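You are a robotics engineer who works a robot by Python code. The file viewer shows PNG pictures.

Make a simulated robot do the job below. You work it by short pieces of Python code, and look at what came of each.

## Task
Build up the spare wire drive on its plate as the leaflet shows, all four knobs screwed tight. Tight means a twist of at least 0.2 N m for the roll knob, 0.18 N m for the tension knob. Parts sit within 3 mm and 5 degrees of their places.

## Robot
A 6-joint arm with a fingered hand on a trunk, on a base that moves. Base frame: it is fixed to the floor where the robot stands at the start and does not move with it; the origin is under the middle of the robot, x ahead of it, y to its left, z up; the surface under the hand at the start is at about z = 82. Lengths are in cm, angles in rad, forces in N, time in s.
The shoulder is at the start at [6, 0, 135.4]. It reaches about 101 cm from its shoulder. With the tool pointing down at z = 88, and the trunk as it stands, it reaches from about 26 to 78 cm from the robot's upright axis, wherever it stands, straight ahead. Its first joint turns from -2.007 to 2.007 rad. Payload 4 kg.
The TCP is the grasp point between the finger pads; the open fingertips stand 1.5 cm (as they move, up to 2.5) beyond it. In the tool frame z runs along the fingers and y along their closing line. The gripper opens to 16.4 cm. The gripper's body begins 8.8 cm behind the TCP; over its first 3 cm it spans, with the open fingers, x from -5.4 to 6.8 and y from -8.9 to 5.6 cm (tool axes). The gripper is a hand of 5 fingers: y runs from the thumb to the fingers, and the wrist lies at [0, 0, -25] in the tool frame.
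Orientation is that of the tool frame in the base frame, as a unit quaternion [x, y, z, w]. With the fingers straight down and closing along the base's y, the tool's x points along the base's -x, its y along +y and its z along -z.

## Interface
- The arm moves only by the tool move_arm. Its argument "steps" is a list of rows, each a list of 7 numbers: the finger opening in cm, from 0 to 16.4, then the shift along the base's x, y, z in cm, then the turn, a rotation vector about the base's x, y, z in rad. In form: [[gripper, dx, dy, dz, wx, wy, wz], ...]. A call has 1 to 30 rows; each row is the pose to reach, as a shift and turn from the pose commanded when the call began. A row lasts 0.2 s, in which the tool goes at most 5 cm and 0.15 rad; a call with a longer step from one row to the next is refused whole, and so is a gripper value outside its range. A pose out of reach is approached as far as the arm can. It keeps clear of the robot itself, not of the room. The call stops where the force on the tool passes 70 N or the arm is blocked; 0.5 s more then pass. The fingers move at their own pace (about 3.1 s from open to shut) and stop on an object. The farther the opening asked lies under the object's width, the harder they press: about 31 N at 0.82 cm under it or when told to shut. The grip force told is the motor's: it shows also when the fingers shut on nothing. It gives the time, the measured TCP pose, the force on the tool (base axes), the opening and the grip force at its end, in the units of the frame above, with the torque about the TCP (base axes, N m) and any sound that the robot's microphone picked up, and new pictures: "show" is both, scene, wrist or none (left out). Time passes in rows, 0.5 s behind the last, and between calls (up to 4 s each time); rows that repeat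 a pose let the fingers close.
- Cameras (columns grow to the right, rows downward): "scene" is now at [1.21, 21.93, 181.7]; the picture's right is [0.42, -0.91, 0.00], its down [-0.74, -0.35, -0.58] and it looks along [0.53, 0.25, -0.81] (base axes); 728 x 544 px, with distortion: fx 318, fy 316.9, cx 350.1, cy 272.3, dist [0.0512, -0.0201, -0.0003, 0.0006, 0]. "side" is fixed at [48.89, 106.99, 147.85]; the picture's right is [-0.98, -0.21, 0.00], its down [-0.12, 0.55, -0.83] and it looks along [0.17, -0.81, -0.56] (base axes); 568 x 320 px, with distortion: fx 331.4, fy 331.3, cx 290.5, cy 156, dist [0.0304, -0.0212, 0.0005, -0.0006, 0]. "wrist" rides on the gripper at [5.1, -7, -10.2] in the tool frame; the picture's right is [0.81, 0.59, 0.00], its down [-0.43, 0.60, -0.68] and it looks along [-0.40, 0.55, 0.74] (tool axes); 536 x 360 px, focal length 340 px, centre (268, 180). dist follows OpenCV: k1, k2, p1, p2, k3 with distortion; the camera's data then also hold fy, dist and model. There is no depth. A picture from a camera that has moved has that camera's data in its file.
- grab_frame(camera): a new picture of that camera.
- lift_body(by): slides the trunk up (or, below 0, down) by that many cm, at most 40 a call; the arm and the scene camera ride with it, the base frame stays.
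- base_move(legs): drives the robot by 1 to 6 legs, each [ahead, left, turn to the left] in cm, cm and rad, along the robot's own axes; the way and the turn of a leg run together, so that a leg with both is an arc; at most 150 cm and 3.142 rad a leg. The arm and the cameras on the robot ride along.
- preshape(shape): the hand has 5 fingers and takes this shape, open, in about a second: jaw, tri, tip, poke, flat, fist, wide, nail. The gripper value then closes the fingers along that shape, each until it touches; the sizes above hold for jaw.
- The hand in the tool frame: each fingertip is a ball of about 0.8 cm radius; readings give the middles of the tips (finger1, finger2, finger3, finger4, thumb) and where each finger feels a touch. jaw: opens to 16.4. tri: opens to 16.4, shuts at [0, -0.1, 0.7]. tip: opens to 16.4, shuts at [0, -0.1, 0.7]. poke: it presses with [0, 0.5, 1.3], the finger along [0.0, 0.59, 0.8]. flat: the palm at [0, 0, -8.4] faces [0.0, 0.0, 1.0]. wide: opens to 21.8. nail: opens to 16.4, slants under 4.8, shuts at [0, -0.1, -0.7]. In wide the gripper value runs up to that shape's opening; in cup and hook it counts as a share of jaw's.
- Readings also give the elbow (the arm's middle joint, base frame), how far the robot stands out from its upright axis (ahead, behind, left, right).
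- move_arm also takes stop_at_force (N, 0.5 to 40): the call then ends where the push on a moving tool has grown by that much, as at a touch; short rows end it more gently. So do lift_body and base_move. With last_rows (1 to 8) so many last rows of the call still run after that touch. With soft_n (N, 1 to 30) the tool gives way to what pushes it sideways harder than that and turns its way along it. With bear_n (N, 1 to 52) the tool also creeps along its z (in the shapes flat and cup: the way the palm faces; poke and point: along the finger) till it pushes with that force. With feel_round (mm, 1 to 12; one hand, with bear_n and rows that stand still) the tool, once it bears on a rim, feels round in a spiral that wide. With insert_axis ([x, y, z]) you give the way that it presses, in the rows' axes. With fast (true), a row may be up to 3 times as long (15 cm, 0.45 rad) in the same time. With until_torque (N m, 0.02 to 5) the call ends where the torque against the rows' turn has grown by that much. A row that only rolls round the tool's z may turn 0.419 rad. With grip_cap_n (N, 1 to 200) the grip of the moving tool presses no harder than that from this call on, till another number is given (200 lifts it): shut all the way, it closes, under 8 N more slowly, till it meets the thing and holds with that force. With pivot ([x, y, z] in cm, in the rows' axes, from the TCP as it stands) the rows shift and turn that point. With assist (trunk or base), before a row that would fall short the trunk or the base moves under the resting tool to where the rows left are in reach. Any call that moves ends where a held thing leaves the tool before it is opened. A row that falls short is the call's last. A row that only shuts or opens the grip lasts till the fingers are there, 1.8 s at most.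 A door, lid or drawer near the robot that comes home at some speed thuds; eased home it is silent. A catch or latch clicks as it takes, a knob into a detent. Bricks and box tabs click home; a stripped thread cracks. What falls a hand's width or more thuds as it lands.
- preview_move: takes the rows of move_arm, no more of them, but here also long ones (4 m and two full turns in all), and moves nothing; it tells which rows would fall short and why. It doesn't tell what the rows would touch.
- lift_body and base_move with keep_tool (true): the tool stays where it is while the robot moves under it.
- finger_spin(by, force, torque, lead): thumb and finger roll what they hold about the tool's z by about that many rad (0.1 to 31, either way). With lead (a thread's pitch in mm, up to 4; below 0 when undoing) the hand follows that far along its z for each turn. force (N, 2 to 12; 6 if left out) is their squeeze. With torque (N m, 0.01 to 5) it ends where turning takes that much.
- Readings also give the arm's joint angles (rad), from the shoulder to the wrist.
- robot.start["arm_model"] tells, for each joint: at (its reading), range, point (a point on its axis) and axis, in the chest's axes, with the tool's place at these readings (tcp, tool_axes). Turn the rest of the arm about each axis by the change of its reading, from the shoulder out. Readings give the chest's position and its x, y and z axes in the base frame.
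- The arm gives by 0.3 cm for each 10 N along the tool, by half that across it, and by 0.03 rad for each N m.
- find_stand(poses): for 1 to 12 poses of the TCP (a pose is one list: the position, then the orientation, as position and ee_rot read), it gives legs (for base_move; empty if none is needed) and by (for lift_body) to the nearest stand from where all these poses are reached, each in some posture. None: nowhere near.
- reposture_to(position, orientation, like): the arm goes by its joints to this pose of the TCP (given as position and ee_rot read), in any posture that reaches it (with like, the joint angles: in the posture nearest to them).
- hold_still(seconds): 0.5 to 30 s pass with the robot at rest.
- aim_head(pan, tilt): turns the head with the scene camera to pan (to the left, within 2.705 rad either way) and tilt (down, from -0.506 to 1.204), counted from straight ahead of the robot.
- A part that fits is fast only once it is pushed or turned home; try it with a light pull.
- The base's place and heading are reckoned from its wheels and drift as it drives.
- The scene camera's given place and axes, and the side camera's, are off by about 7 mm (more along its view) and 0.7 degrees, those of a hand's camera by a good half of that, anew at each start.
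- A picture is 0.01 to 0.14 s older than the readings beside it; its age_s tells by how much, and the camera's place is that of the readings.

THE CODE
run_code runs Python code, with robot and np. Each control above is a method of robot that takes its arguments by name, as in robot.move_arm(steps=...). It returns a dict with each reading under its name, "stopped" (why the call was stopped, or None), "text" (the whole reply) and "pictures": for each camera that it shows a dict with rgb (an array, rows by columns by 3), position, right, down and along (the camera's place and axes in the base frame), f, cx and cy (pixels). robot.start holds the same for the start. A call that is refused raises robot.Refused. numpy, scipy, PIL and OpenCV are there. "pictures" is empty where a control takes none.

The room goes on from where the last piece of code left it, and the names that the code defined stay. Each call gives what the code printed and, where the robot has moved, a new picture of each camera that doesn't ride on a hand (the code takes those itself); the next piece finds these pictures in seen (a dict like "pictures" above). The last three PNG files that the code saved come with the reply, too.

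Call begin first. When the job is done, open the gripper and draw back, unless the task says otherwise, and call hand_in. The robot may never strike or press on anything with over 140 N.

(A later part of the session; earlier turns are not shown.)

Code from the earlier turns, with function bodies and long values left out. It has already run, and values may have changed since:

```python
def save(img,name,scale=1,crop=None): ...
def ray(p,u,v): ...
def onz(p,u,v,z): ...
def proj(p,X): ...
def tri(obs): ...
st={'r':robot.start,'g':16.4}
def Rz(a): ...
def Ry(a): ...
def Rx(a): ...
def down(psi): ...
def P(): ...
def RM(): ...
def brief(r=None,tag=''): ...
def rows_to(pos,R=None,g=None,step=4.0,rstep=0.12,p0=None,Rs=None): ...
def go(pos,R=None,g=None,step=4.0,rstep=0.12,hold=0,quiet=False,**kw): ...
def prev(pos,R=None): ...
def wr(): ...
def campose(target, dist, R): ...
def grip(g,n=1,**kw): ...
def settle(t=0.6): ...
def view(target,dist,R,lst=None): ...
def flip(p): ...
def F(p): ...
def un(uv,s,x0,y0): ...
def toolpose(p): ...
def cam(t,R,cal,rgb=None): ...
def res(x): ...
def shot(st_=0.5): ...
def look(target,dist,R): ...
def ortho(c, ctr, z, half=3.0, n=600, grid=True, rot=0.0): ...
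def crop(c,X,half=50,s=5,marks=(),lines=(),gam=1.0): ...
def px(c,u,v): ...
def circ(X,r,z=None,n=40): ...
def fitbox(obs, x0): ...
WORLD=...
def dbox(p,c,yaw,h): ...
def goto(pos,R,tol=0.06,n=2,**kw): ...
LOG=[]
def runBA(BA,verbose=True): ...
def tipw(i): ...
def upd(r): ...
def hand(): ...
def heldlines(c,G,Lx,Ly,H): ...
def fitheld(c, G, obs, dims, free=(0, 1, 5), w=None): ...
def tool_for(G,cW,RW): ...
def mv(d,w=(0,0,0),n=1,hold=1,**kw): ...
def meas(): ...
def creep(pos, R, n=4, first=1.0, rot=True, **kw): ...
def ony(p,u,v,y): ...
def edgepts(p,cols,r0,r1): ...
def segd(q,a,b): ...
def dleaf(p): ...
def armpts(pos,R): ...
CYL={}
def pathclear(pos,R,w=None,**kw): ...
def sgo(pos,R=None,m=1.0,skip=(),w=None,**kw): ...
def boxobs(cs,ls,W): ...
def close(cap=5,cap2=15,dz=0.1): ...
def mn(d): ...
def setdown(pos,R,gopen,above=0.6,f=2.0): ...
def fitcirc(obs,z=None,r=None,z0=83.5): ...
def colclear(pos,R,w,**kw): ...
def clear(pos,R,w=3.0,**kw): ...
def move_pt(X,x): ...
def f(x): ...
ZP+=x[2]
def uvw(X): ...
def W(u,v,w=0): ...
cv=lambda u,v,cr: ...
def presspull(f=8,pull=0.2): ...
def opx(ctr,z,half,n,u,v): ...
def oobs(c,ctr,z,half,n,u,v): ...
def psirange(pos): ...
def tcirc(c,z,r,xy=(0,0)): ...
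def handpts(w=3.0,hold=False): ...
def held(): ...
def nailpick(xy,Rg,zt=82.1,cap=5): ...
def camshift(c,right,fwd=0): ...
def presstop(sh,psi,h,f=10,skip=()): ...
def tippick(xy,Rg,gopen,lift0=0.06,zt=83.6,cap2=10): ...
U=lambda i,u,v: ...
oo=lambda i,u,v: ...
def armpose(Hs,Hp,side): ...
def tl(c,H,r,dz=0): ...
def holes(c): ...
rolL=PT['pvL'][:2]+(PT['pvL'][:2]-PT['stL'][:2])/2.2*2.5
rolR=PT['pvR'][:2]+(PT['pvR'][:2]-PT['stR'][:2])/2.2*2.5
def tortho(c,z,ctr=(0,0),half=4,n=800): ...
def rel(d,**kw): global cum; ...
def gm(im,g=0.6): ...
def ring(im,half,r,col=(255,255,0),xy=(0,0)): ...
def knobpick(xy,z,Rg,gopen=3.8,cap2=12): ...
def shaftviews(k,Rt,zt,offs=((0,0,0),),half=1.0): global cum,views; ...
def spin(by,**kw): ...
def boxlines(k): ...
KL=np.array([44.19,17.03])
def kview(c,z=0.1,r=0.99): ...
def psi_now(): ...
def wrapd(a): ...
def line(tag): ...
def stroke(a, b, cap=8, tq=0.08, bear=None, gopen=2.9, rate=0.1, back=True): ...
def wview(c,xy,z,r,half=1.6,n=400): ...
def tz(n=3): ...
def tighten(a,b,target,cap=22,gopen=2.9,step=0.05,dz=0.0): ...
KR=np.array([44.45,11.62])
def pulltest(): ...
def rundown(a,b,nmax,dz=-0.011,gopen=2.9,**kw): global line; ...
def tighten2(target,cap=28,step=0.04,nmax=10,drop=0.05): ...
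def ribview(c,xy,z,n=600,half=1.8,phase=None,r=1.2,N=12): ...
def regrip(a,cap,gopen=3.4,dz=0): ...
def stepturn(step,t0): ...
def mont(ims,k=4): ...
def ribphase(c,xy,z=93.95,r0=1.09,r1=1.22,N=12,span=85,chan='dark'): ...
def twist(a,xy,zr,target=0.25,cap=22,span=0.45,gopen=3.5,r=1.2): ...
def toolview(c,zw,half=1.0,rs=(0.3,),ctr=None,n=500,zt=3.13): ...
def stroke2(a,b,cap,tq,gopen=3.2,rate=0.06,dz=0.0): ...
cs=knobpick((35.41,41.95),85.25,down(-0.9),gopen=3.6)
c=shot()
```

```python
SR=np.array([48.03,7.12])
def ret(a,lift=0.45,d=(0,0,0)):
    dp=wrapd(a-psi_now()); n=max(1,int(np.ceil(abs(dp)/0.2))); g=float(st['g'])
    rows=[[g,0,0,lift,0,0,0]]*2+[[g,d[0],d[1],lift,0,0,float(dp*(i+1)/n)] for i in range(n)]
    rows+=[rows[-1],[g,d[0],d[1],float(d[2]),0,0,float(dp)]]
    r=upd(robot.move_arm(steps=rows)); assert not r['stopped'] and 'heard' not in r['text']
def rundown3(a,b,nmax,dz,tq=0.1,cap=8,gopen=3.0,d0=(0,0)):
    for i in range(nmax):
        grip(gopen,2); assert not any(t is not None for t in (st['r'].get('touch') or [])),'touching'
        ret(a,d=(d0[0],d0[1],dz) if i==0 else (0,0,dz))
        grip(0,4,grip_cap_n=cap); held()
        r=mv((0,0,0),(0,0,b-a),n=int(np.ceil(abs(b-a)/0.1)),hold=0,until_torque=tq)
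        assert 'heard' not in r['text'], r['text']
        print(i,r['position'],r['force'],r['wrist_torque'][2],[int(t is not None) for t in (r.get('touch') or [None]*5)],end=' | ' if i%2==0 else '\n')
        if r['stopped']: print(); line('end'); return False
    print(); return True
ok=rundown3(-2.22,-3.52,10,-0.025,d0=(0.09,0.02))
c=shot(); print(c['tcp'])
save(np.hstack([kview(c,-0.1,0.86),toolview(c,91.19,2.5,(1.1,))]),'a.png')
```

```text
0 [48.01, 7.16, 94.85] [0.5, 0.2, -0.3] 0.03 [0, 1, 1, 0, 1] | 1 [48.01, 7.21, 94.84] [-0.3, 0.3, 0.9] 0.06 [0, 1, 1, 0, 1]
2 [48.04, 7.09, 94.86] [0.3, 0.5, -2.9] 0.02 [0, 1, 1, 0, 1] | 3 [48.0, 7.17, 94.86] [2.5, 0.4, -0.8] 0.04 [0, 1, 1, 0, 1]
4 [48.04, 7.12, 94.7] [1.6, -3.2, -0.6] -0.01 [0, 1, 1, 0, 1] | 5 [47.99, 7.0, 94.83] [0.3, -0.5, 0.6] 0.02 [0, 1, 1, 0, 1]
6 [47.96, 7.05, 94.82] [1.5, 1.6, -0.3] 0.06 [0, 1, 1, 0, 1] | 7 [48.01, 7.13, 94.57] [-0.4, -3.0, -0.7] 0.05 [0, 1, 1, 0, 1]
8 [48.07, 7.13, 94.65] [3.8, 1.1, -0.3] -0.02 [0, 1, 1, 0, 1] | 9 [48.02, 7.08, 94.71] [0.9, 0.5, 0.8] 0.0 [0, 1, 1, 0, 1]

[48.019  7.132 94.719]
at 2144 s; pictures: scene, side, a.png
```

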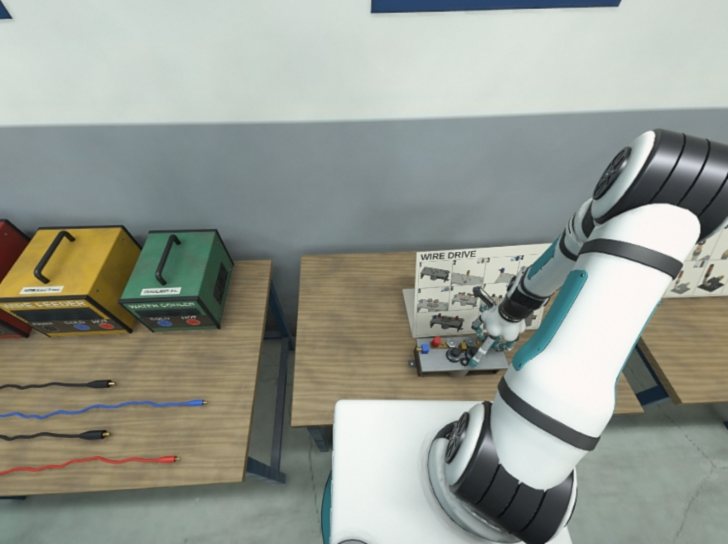

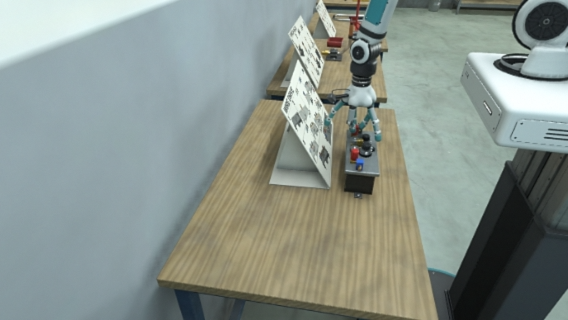

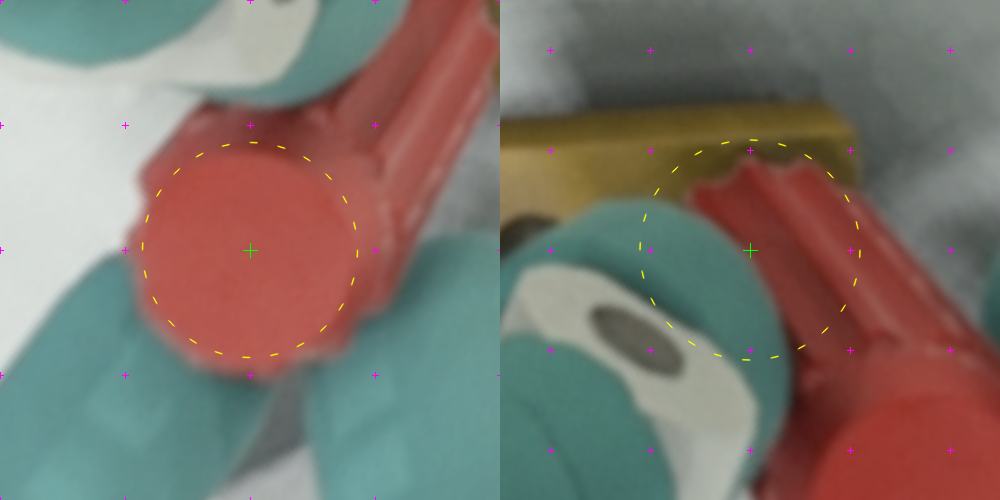

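```python
ok=rundown3(-2.22,-3.52,13,-0.022,d0=(0.02,0.0))
print(tz(4))
c=shot(); print(c['tcp'])
save(np.hstack([kview(c,-0.1,0.86),toolview(c,91.19,2.5,(1.1,))]),'a.png')
```

```text
0 [48.1, 7.1, 94.63] [-0.2, 0.3, 0.7] 0.02 [0, 1, 1, 0, 1] | 1 [48.11, 6.97, 94.67] [2.6, -0.3, -0.4] 0.05 [0, 1, 1, 0, 1]
2 [48.07, 7.13, 94.38] [0.5, -2.0, -0.4] 0.03 [0, 1, 1, 0, 1] | 3 [47.97, 7.22, 94.54] [0.3, -2.3, 0.0] -0.02 [0, 1, 1, 0, 1]
4 [48.08, 7.19, 94.43] [0.4, -1.7, 1.0] 0.03 [0, 1, 1, 0, 1] | 5 [48.0, 7.09, 94.42] [-1.3, 0.9, -0.1] 0.03 [0, 1, 1, 0, 1]
6 [48.1, 7.09, 94.44] [1.2, -1.1, 0.4] 0.02 [0, 1, 1, 0, 1] | 7 [48.05, 6.98, 94.38] [-0.7, -1.9, 0.1] 0.0 [0, 1, 1, 0, 1]
8 [48.0, 7.06, 94.4] [0.4, -3.1, 0.3] 0.03 [0, 1, 1, 0, 1] |    >> stopped in row 11: the torque grew by the amount asked; the commanded pose is now the measured one
9 [48.09, 7.1, 94.48] [1.0, -0.6, 0.7] 0.1 [0, 1, 1, 0, 1]

end: t 2235.8 pos [48.09, 7.1, 94.48] psi 3.080 F [1.0, -0.6, 0.7] Tz 0.1 w 1.92 gf 8.0 touch [0, 1, 1, 0, 1] STOP
0.09
[48.12  7.04 94.51]
at 2238 s; pictures: scene, side, a.png
```

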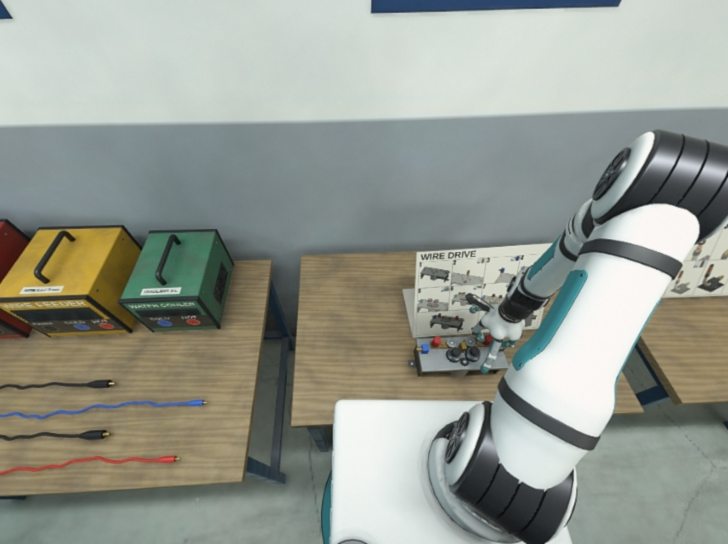

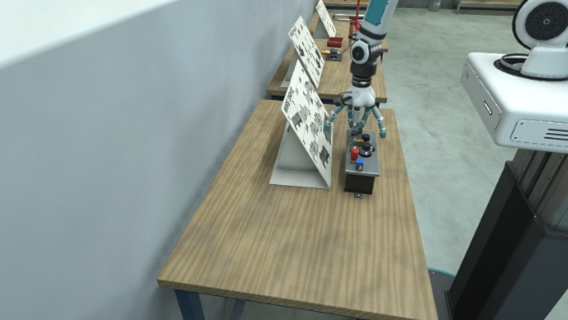

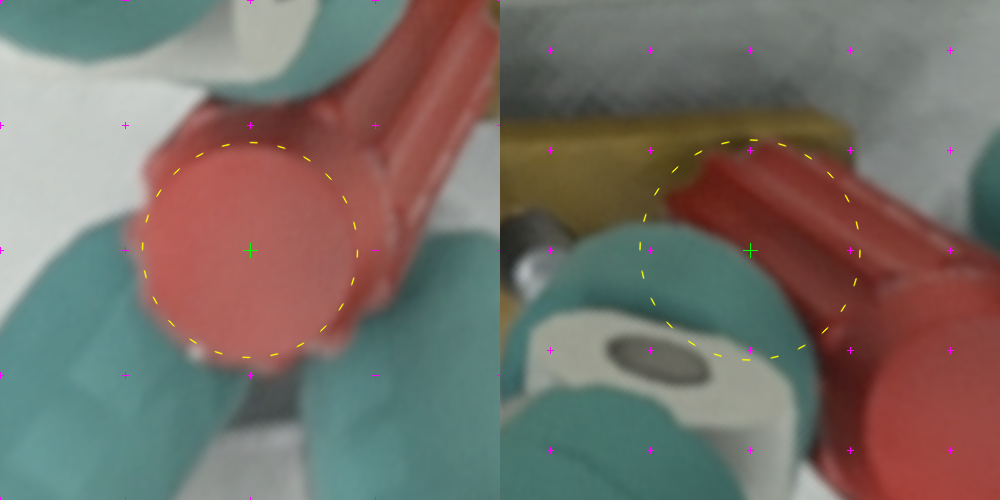

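```python
grip(3.1,3); ret(-2.15,d=(0,0,-0.03))
t0=tz(4); cs=[shot(0)]; print(cs[0]['tcp'])
grip(0,6,grip_cap_n=8); line('soft'); mv((0,0,0),hold=8,grip_cap_n=16); line('shut'); print('zero',t0,'after grip',tz(3))
best=0
for i in range(11):
    t=stepturn(0.07,t0); cs.append(shot(0))
    if t>=0.17 or t<best-0.06: break
    best=max(best,t)
save(mont([ribview(k,SR,94.26,400,r=1.13) for k in cs]),'a.png')
```

```text
[48.072  6.925 94.563]
soft: t 2247.1 pos [48.05, 7.1, 94.47] psi -2.152 F [-0.28, -0.13, -0.01] Tz 0.03 w 1.89 gf 5.9 touch [0, 1, 1, 0, 1] 
shut: t 2248.9 pos [48.05, 7.09, 94.46] psi -2.152 F [-0.87, 0.1, 0.13] Tz -0.01 w 1.9 gf 13.3 touch [0, 1, 1, 0, 1] 
zero -0.01 after grip 0.023333333333333334
psi -2.221 T 0.062 [0.07, 0.05, 0.03, 0.06] gf 15.9 w 1.92 F [-0.28, -0.7, -0.19] z 94.45
psi -2.286 T 0.133 [0.13, 0.11, 0.12, 0.13] gf 16.0 w 1.91 F [-2.06, -0.23, 0.16] z 94.51
psi -2.356 T 0.160 [0.15, 0.13, 0.18, 0.14] gf 16.4 w 1.91 F [-3.06, 0.44, -0.11] z 94.5
psi -2.427 T 0.180 [0.17, 0.2, 0.16, 0.15] gf 16.5 w 1.91 F [-3.34, 0.23, 0.0] z 94.5
at 2259 s; pictures: scene, side, a.png
```

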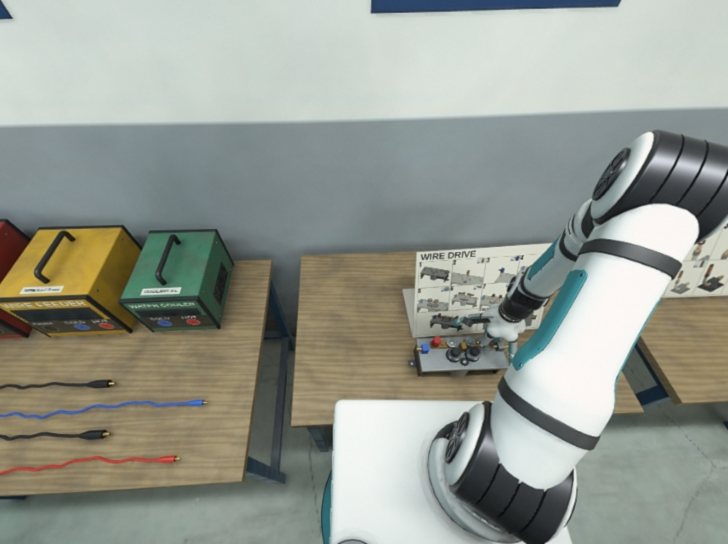

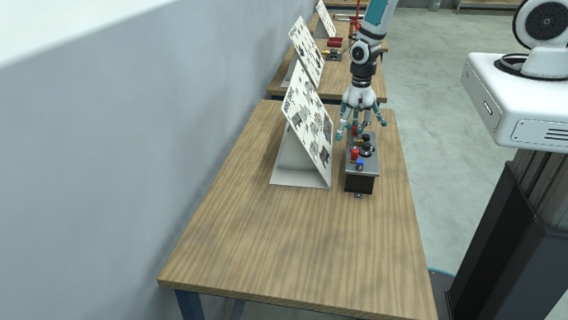

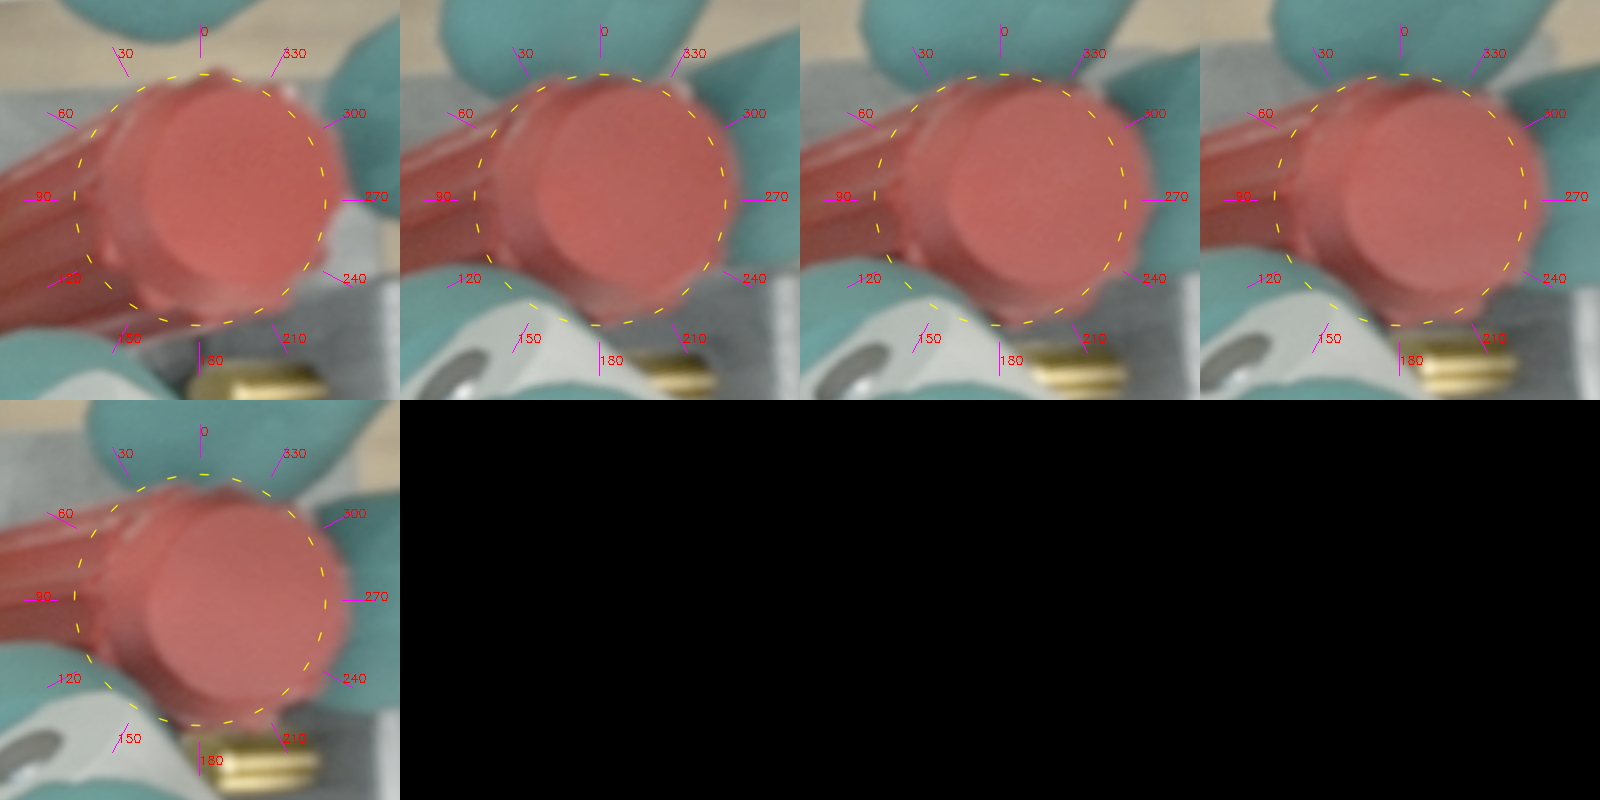

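```python
grip(3.1,3); ret(-2.02,d=(0,0,-0.08))
t0=tz(4); cs=[shot(0)]; print(cs[0]['tcp'])
grip(0,6,grip_cap_n=8); line('soft'); mv((0,0,0),hold=8,grip_cap_n=22); line('shut'); print('zero',t0,'after grip',tz(3))
best=0
for i in range(11):
    t=stepturn(0.045,t0); cs.append(shot(0))
    if t>=0.225 or t<best-0.06: break
    best=max(best,t)
v=[tz(1) for _ in range(3)]; print(v)
grip(3.3,4); line('open')
ret(-2.02); cs.append(shot())
save(mont([ribview(k,SR,94.26,400,r=1.13) for k in cs]),'a.png')
```

```text
[48.022  7.027 94.504]
soft: t 2266.4 pos [47.98, 7.03, 94.45] psi -2.024 F [0.2, 0.0, 0.51] Tz -0.02 w 1.74 gf 6.0 touch [0, 1, 1, 0, 1] 
shut: t 2268.5 pos [47.98, 7.04, 94.43] psi -2.027 F [0.24, 0.89, 0.18] Tz -0.07 w 1.63 gf 15.6 touch [0, 1, 1, 0, 1] 
zero 0.0 after grip -0.04666666666666667
psi -2.071 T -0.007 [0.0, -0.02, 0.02, -0.03] gf 21.9 w 1.65 F [2.69, -0.06, -0.18] z 94.3
psi -2.108 T 0.007 [-0.01, 0.01, 0.02, 0.01] gf 14.8 w 1.67 F [1.43, -1.29, -0.06] z 94.32
psi -2.159 T 0.075 [0.09, 0.08, 0.07, 0.06] gf 21.6 w 1.65 F [0.14, 0.49, -0.3] z 94.3
psi -2.201 T 0.117 [0.12, 0.12, 0.13, 0.1] gf 21.6 w 1.65 F [0.1, 0.07, 0.27] z 94.3
psi -2.244 T 0.158 [0.18, 0.15, 0.16, 0.14] gf 22.1 w 1.62 F [0.25, 0.67, -0.5] z 94.3
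psi -2.286 T 0.180 [0.19, 0.14, 0.21, 0.18] gf 22.1 w 1.61 F [2.78, 0.39, -0.16] z 94.3
psi -2.332 T 0.185 [0.22, 0.18, 0.17, 0.17] gf 21.8 w 1.6 F [0.96, 0.43, -0.01] z 94.43
psi -2.379 T 0.188 [0.2, 0.16, 0.2, 0.19] gf 22.0 w 1.6 F [0.99, 0.48, 0.14] z 94.44
psi -2.420 T 0.200 [0.2, 0.22, 0.2, 0.18] gf 22.3 w 1.6 F [0.36, 0.29, -0.02] z 94.43
psi -2.471 T 0.225 [0.24, 0.21, 0.25, 0.2] gf 22.0 w 1.61 F [0.63, -0.04, -0.27] z 94.43
psi -2.515 T 0.230 [0.23, 0.23, 0.22, 0.24] gf 22.0 w 1.6 F [2.8, -1.36, -0.02] z 94.43
[0.22, 0.22, 0.22]
open: t 2297.8 pos [47.98, 7.07, 94.35] psi -2.521 F [0.64, 0.02, 0.62] Tz -0.03 w 3.22 gf 0.1 touch [0, 0, 1, 0, 0]
at 2300 s; pictures: scene, side, a.png
```

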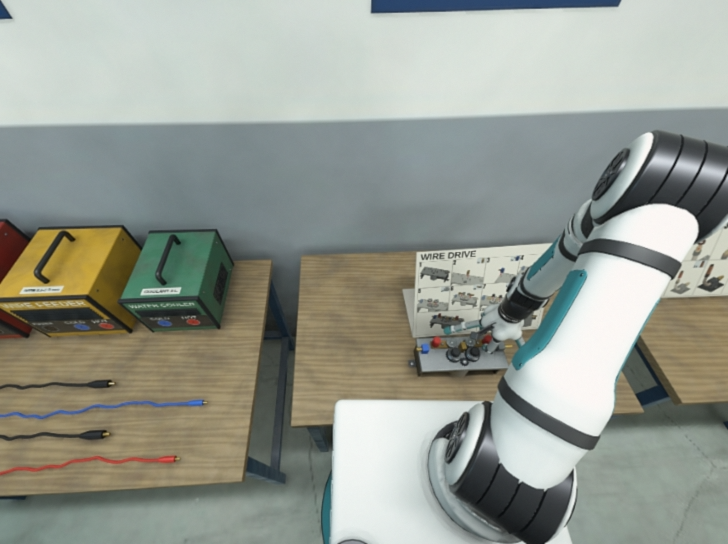

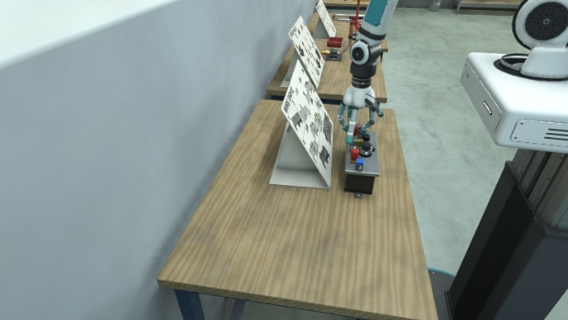

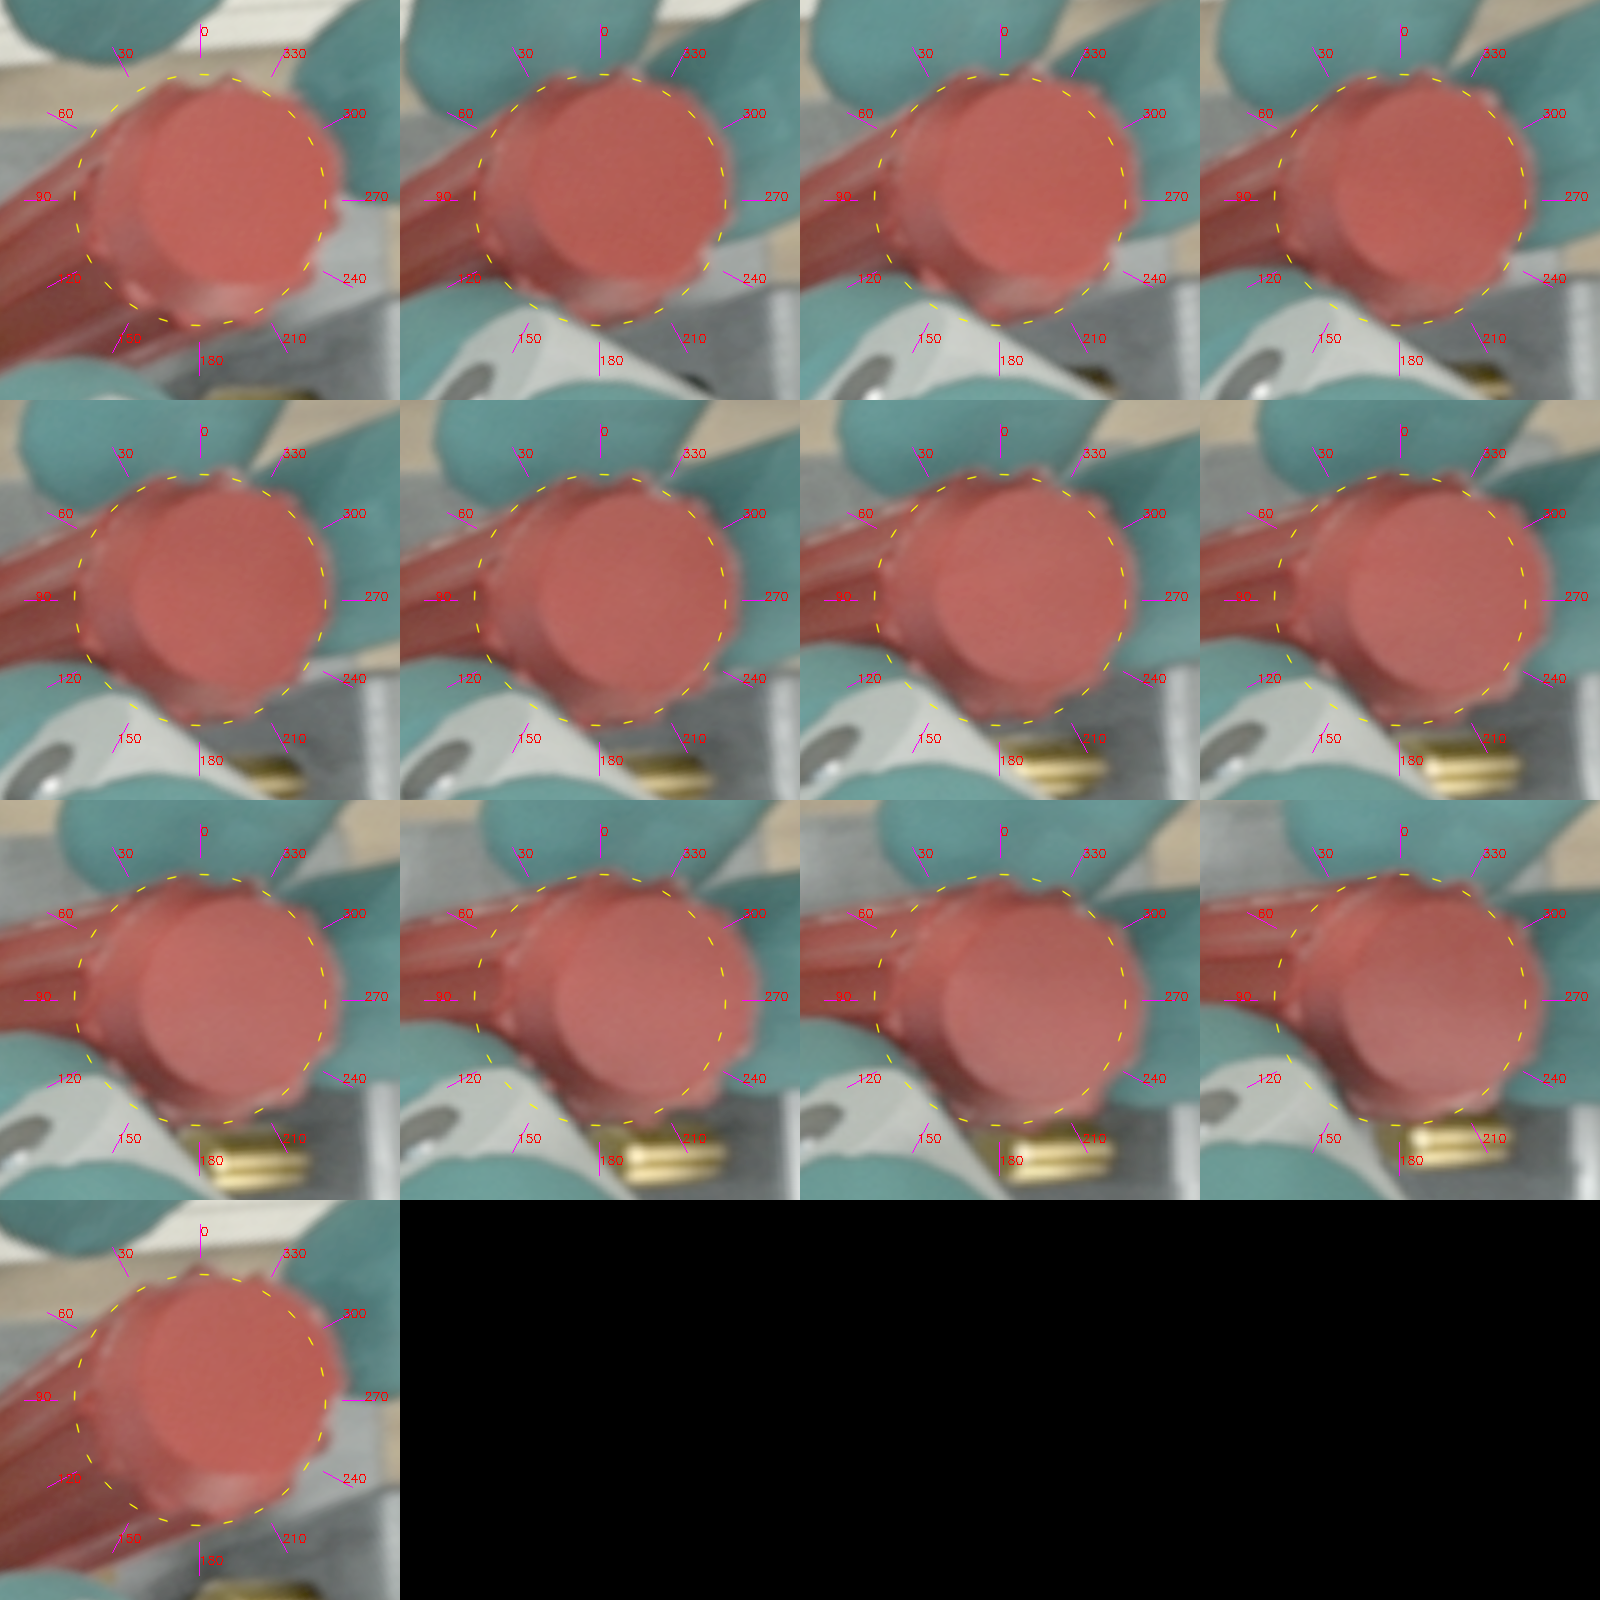

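```python
grip(3.0,2); ret(-2.28,d=(0.02,0,0.03))
t0=tz(4); cs=[shot(0)]; print(cs[0]['tcp'])
grip(0,6,grip_cap_n=8); line('soft'); mv((0,0,0),hold=8,grip_cap_n=22); line('shut'); print('zero',t0,'after grip',tz(3))
best=0
for i in range(11):
    t=stepturn(0.045,t0); cs.append(shot(0))
    if t>=0.255 or t<best-0.05: break
    best=max(best,t)
v=[tz(1) for _ in range(2)]; print(v)
grip(3.0,4); line('open')
ret(-2.28); cs.append(shot())
save(mont([ribview(k,SR,94.26,400,r=1.13) for k in cs[:1]+cs[-7:]]),'a.png')
```

```text
[47.987  6.973 94.367]
soft: t 2306.7 pos [48.02, 6.94, 94.28] psi -2.279 F [0.18, 0.15, 0.38] Tz -0.05 w 1.81 gf 6.4 touch [0, 1, 1, 0, 1] 
shut: t 2308.6 pos [48.02, 6.94, 94.26] psi -2.281 F [-0.28, 0.65, 0.05] Tz -0.05 w 1.81 gf 15.4 touch [0, 1, 1, 0, 1] 
zero 0.0025000000000000005 after grip -0.016666666666666666
psi -2.323 T -0.005 [0.02, 0.0, 0.0, -0.03] gf 20.0 w 1.84 F [0.22, 0.55, -0.32] z 94.36
psi -2.368 T -0.003 [-0.03, 0.04, 0.0, -0.01] gf 15.1 w 1.83 F [-0.85, -0.34, 0.26] z 94.37
psi -2.411 T 0.073 [0.09, 0.05, 0.08, 0.08] gf 21.7 w 1.83 F [-0.51, 0.06, -0.25] z 94.35
psi -2.450 T 0.125 [0.14, 0.14, 0.12, 0.11] gf 21.7 w 1.75 F [-0.08, 0.18, 0.43] z 94.35
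psi -2.497 T 0.180 [0.15, 0.19, 0.21, 0.18] gf 21.5 w 1.77 F [-1.48, -0.17, 0.13] z 94.34
psi -2.539 T 0.230 [0.25, 0.22, 0.23, 0.23] gf 22.1 w 1.75 F [-0.06, 0.49, 0.04] z 94.38
psi -2.584 T 0.227 [0.22, 0.24, 0.25, 0.21] gf 21.9 w 1.79 F [0.93, 0.63, -0.07] z 94.38
psi -2.632 T 0.255 [0.23, 0.27, 0.27, 0.26] gf 22.1 w 1.78 F [0.58, 0.44, -0.2] z 94.41
[0.24, 0.27]
open: t 2332.3 pos [48.06, 6.99, 94.43] psi -2.639 F [0.15, 0.02, -0.43] Tz 0.01 w 3.01 gf 0.1 touch [0, 0, 1, 0, 0]
at 2334 s; pictures: scene, side, a.png
```

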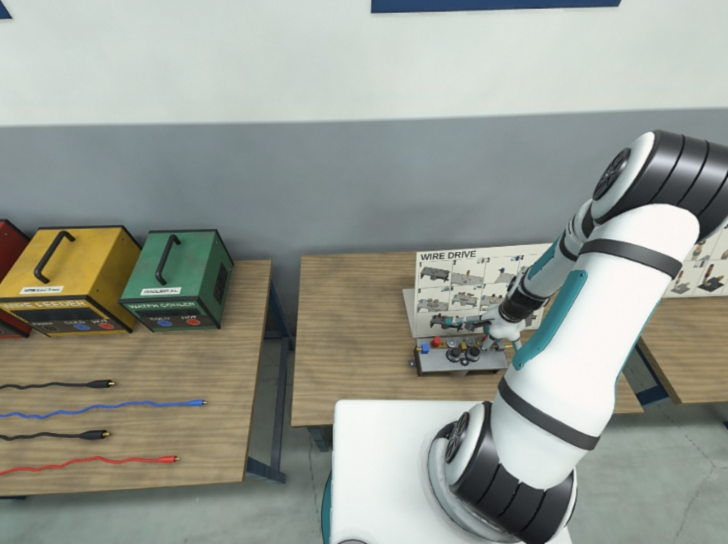

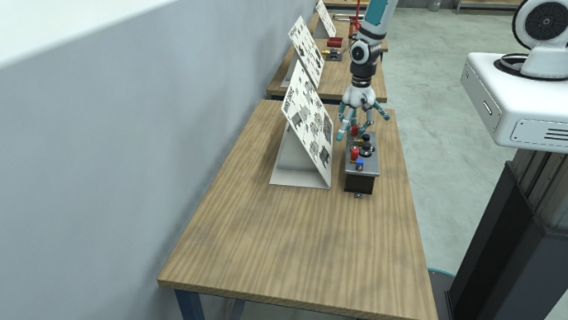

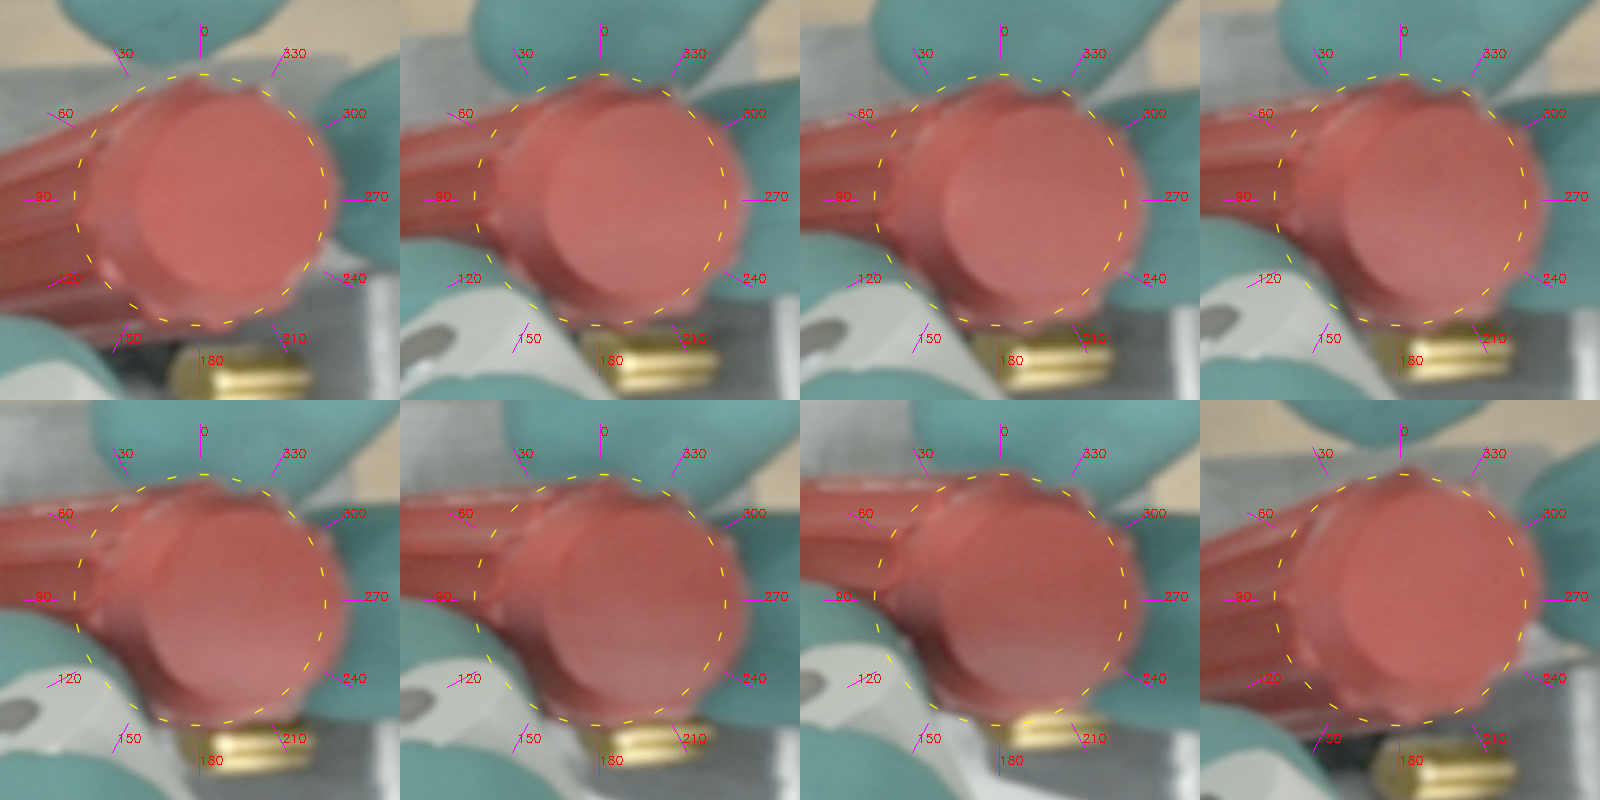

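```python
r=mv((0,0,3.2),n=6,hold=0,stop_at_force=5); line('up')
CYL['tR']=(np.r_[SR,ZP+4.0],1.15)
sgo(np.array([45.5,9,102.]),down(-2.0),m=0.5)
grip(9,3)
fin=[]
for p in ((46.5,8.5,100.5),(46.0,13.5,101.5),(45.5,20,100.5)):
    sgo(np.array(p),down(-0.9),m=0.5); fin.append(shot())
for k,n in zip(fin,'abc'): save(k['rgb'],n+'.png',2)
```

```text
up: t 2335.9 pos [48.15, 7.03, 97.74] psi -2.279 F [-0.6, 0.0, 0.2] Tz 0.0 w 3.08 gf 0.0 touch [0, 0, 0, 0, 0]
at 2345 s; pictures: scene, side, a.png, b.png, c.png
```

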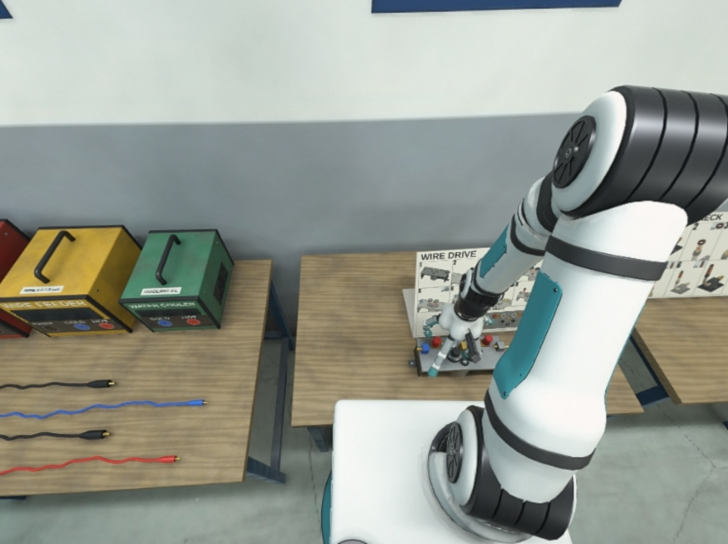

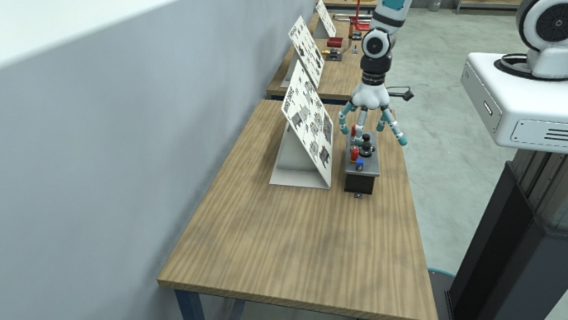

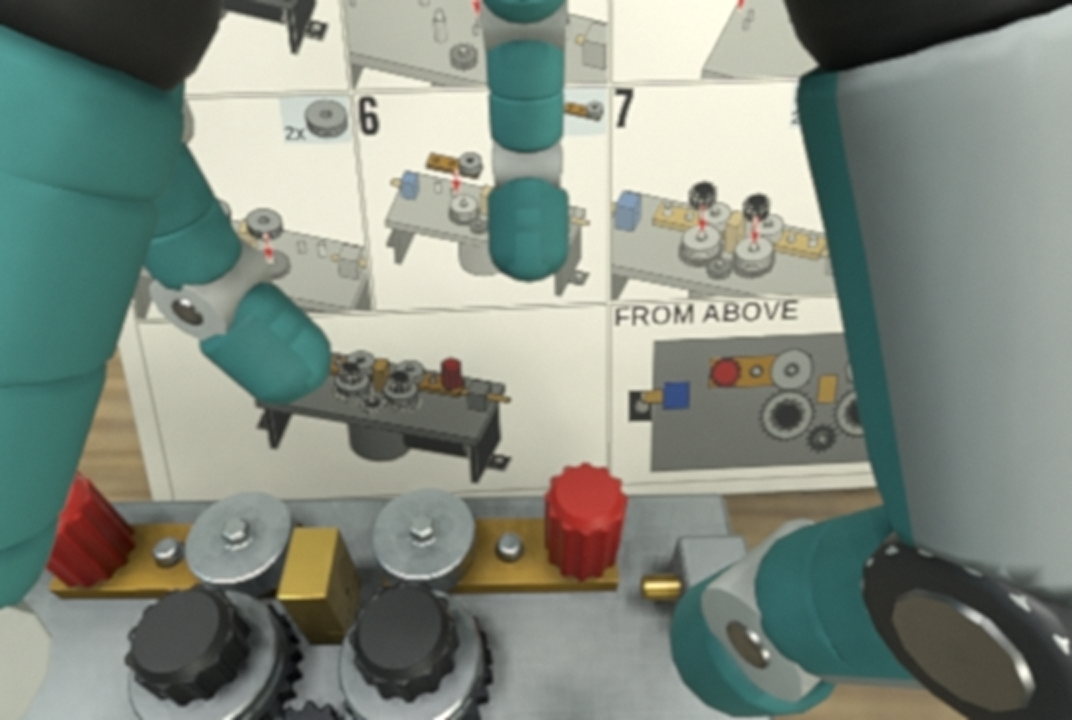

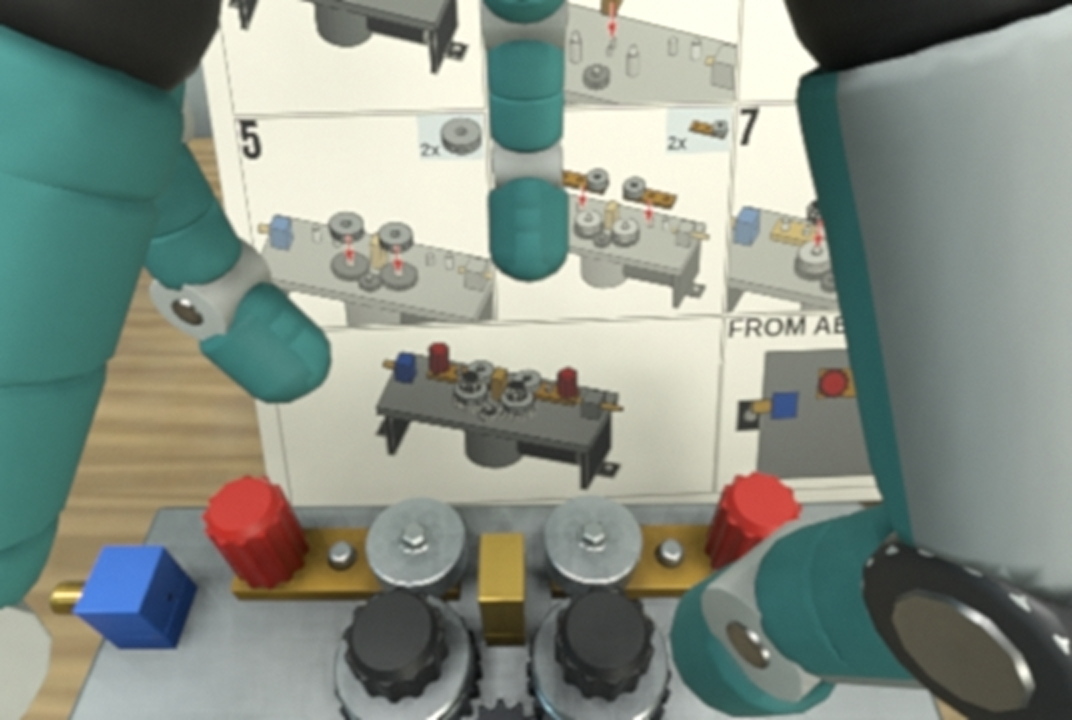

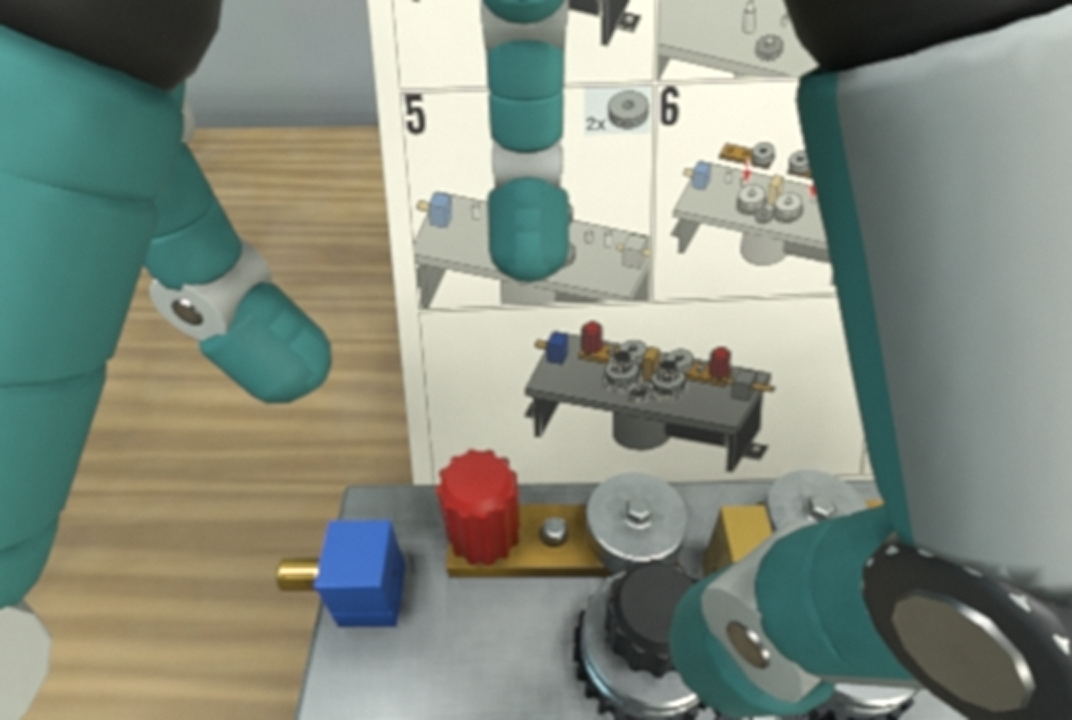

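```python
for i,r in enumerate(LOG):
    if 'heard' in r['text']: print(i,r['time_s'],r.get('heard'))
print('max force seen',max(np.linalg.norm(r['force']) for r in LOG if 'force' in r))
grip(6,2)
vs=[]
sgo(np.r_[SR,99.5],down(-0.9),m=0.5)
for psi in (-0.9,-2.5,-4.05):
    sgo(np.r_[SR,98.2],down(psi),step=1,m=0.5); vs.append(shot())
save(np.hstack([wview(k,SR,94.49,0.86,1.6,450) for k in vs]),'a.png')
save(np.hstack([crop(fin[1],W(0,0,2),45,7,lines=boxlines('guide'),gam=0.8),crop(fin[2],WORLD['blue'][0],45,7,lines=boxlines('blue'),gam=0.8)]),'b.png')
save(np.hstack([crop(fin[1],W(0,s*2.7,2),55,6,gam=0.8,lines=[circ(np.r_[k,94.19],0.99),circ(np.r_[k,92.49],1.75),circ(np.r_[p,92.49],1.5)]) for s,k,p in ((1,KL,rolL),(-1,KR,rolR))]),'c.png')
```

```text
88 202.4 snap
263 442.6 snap
625 940.1 pop
642 960.4 snap
max force seen 12.509996003196804
at 2357 s; pictures: scene, side, a.png, b.png, c.png
```

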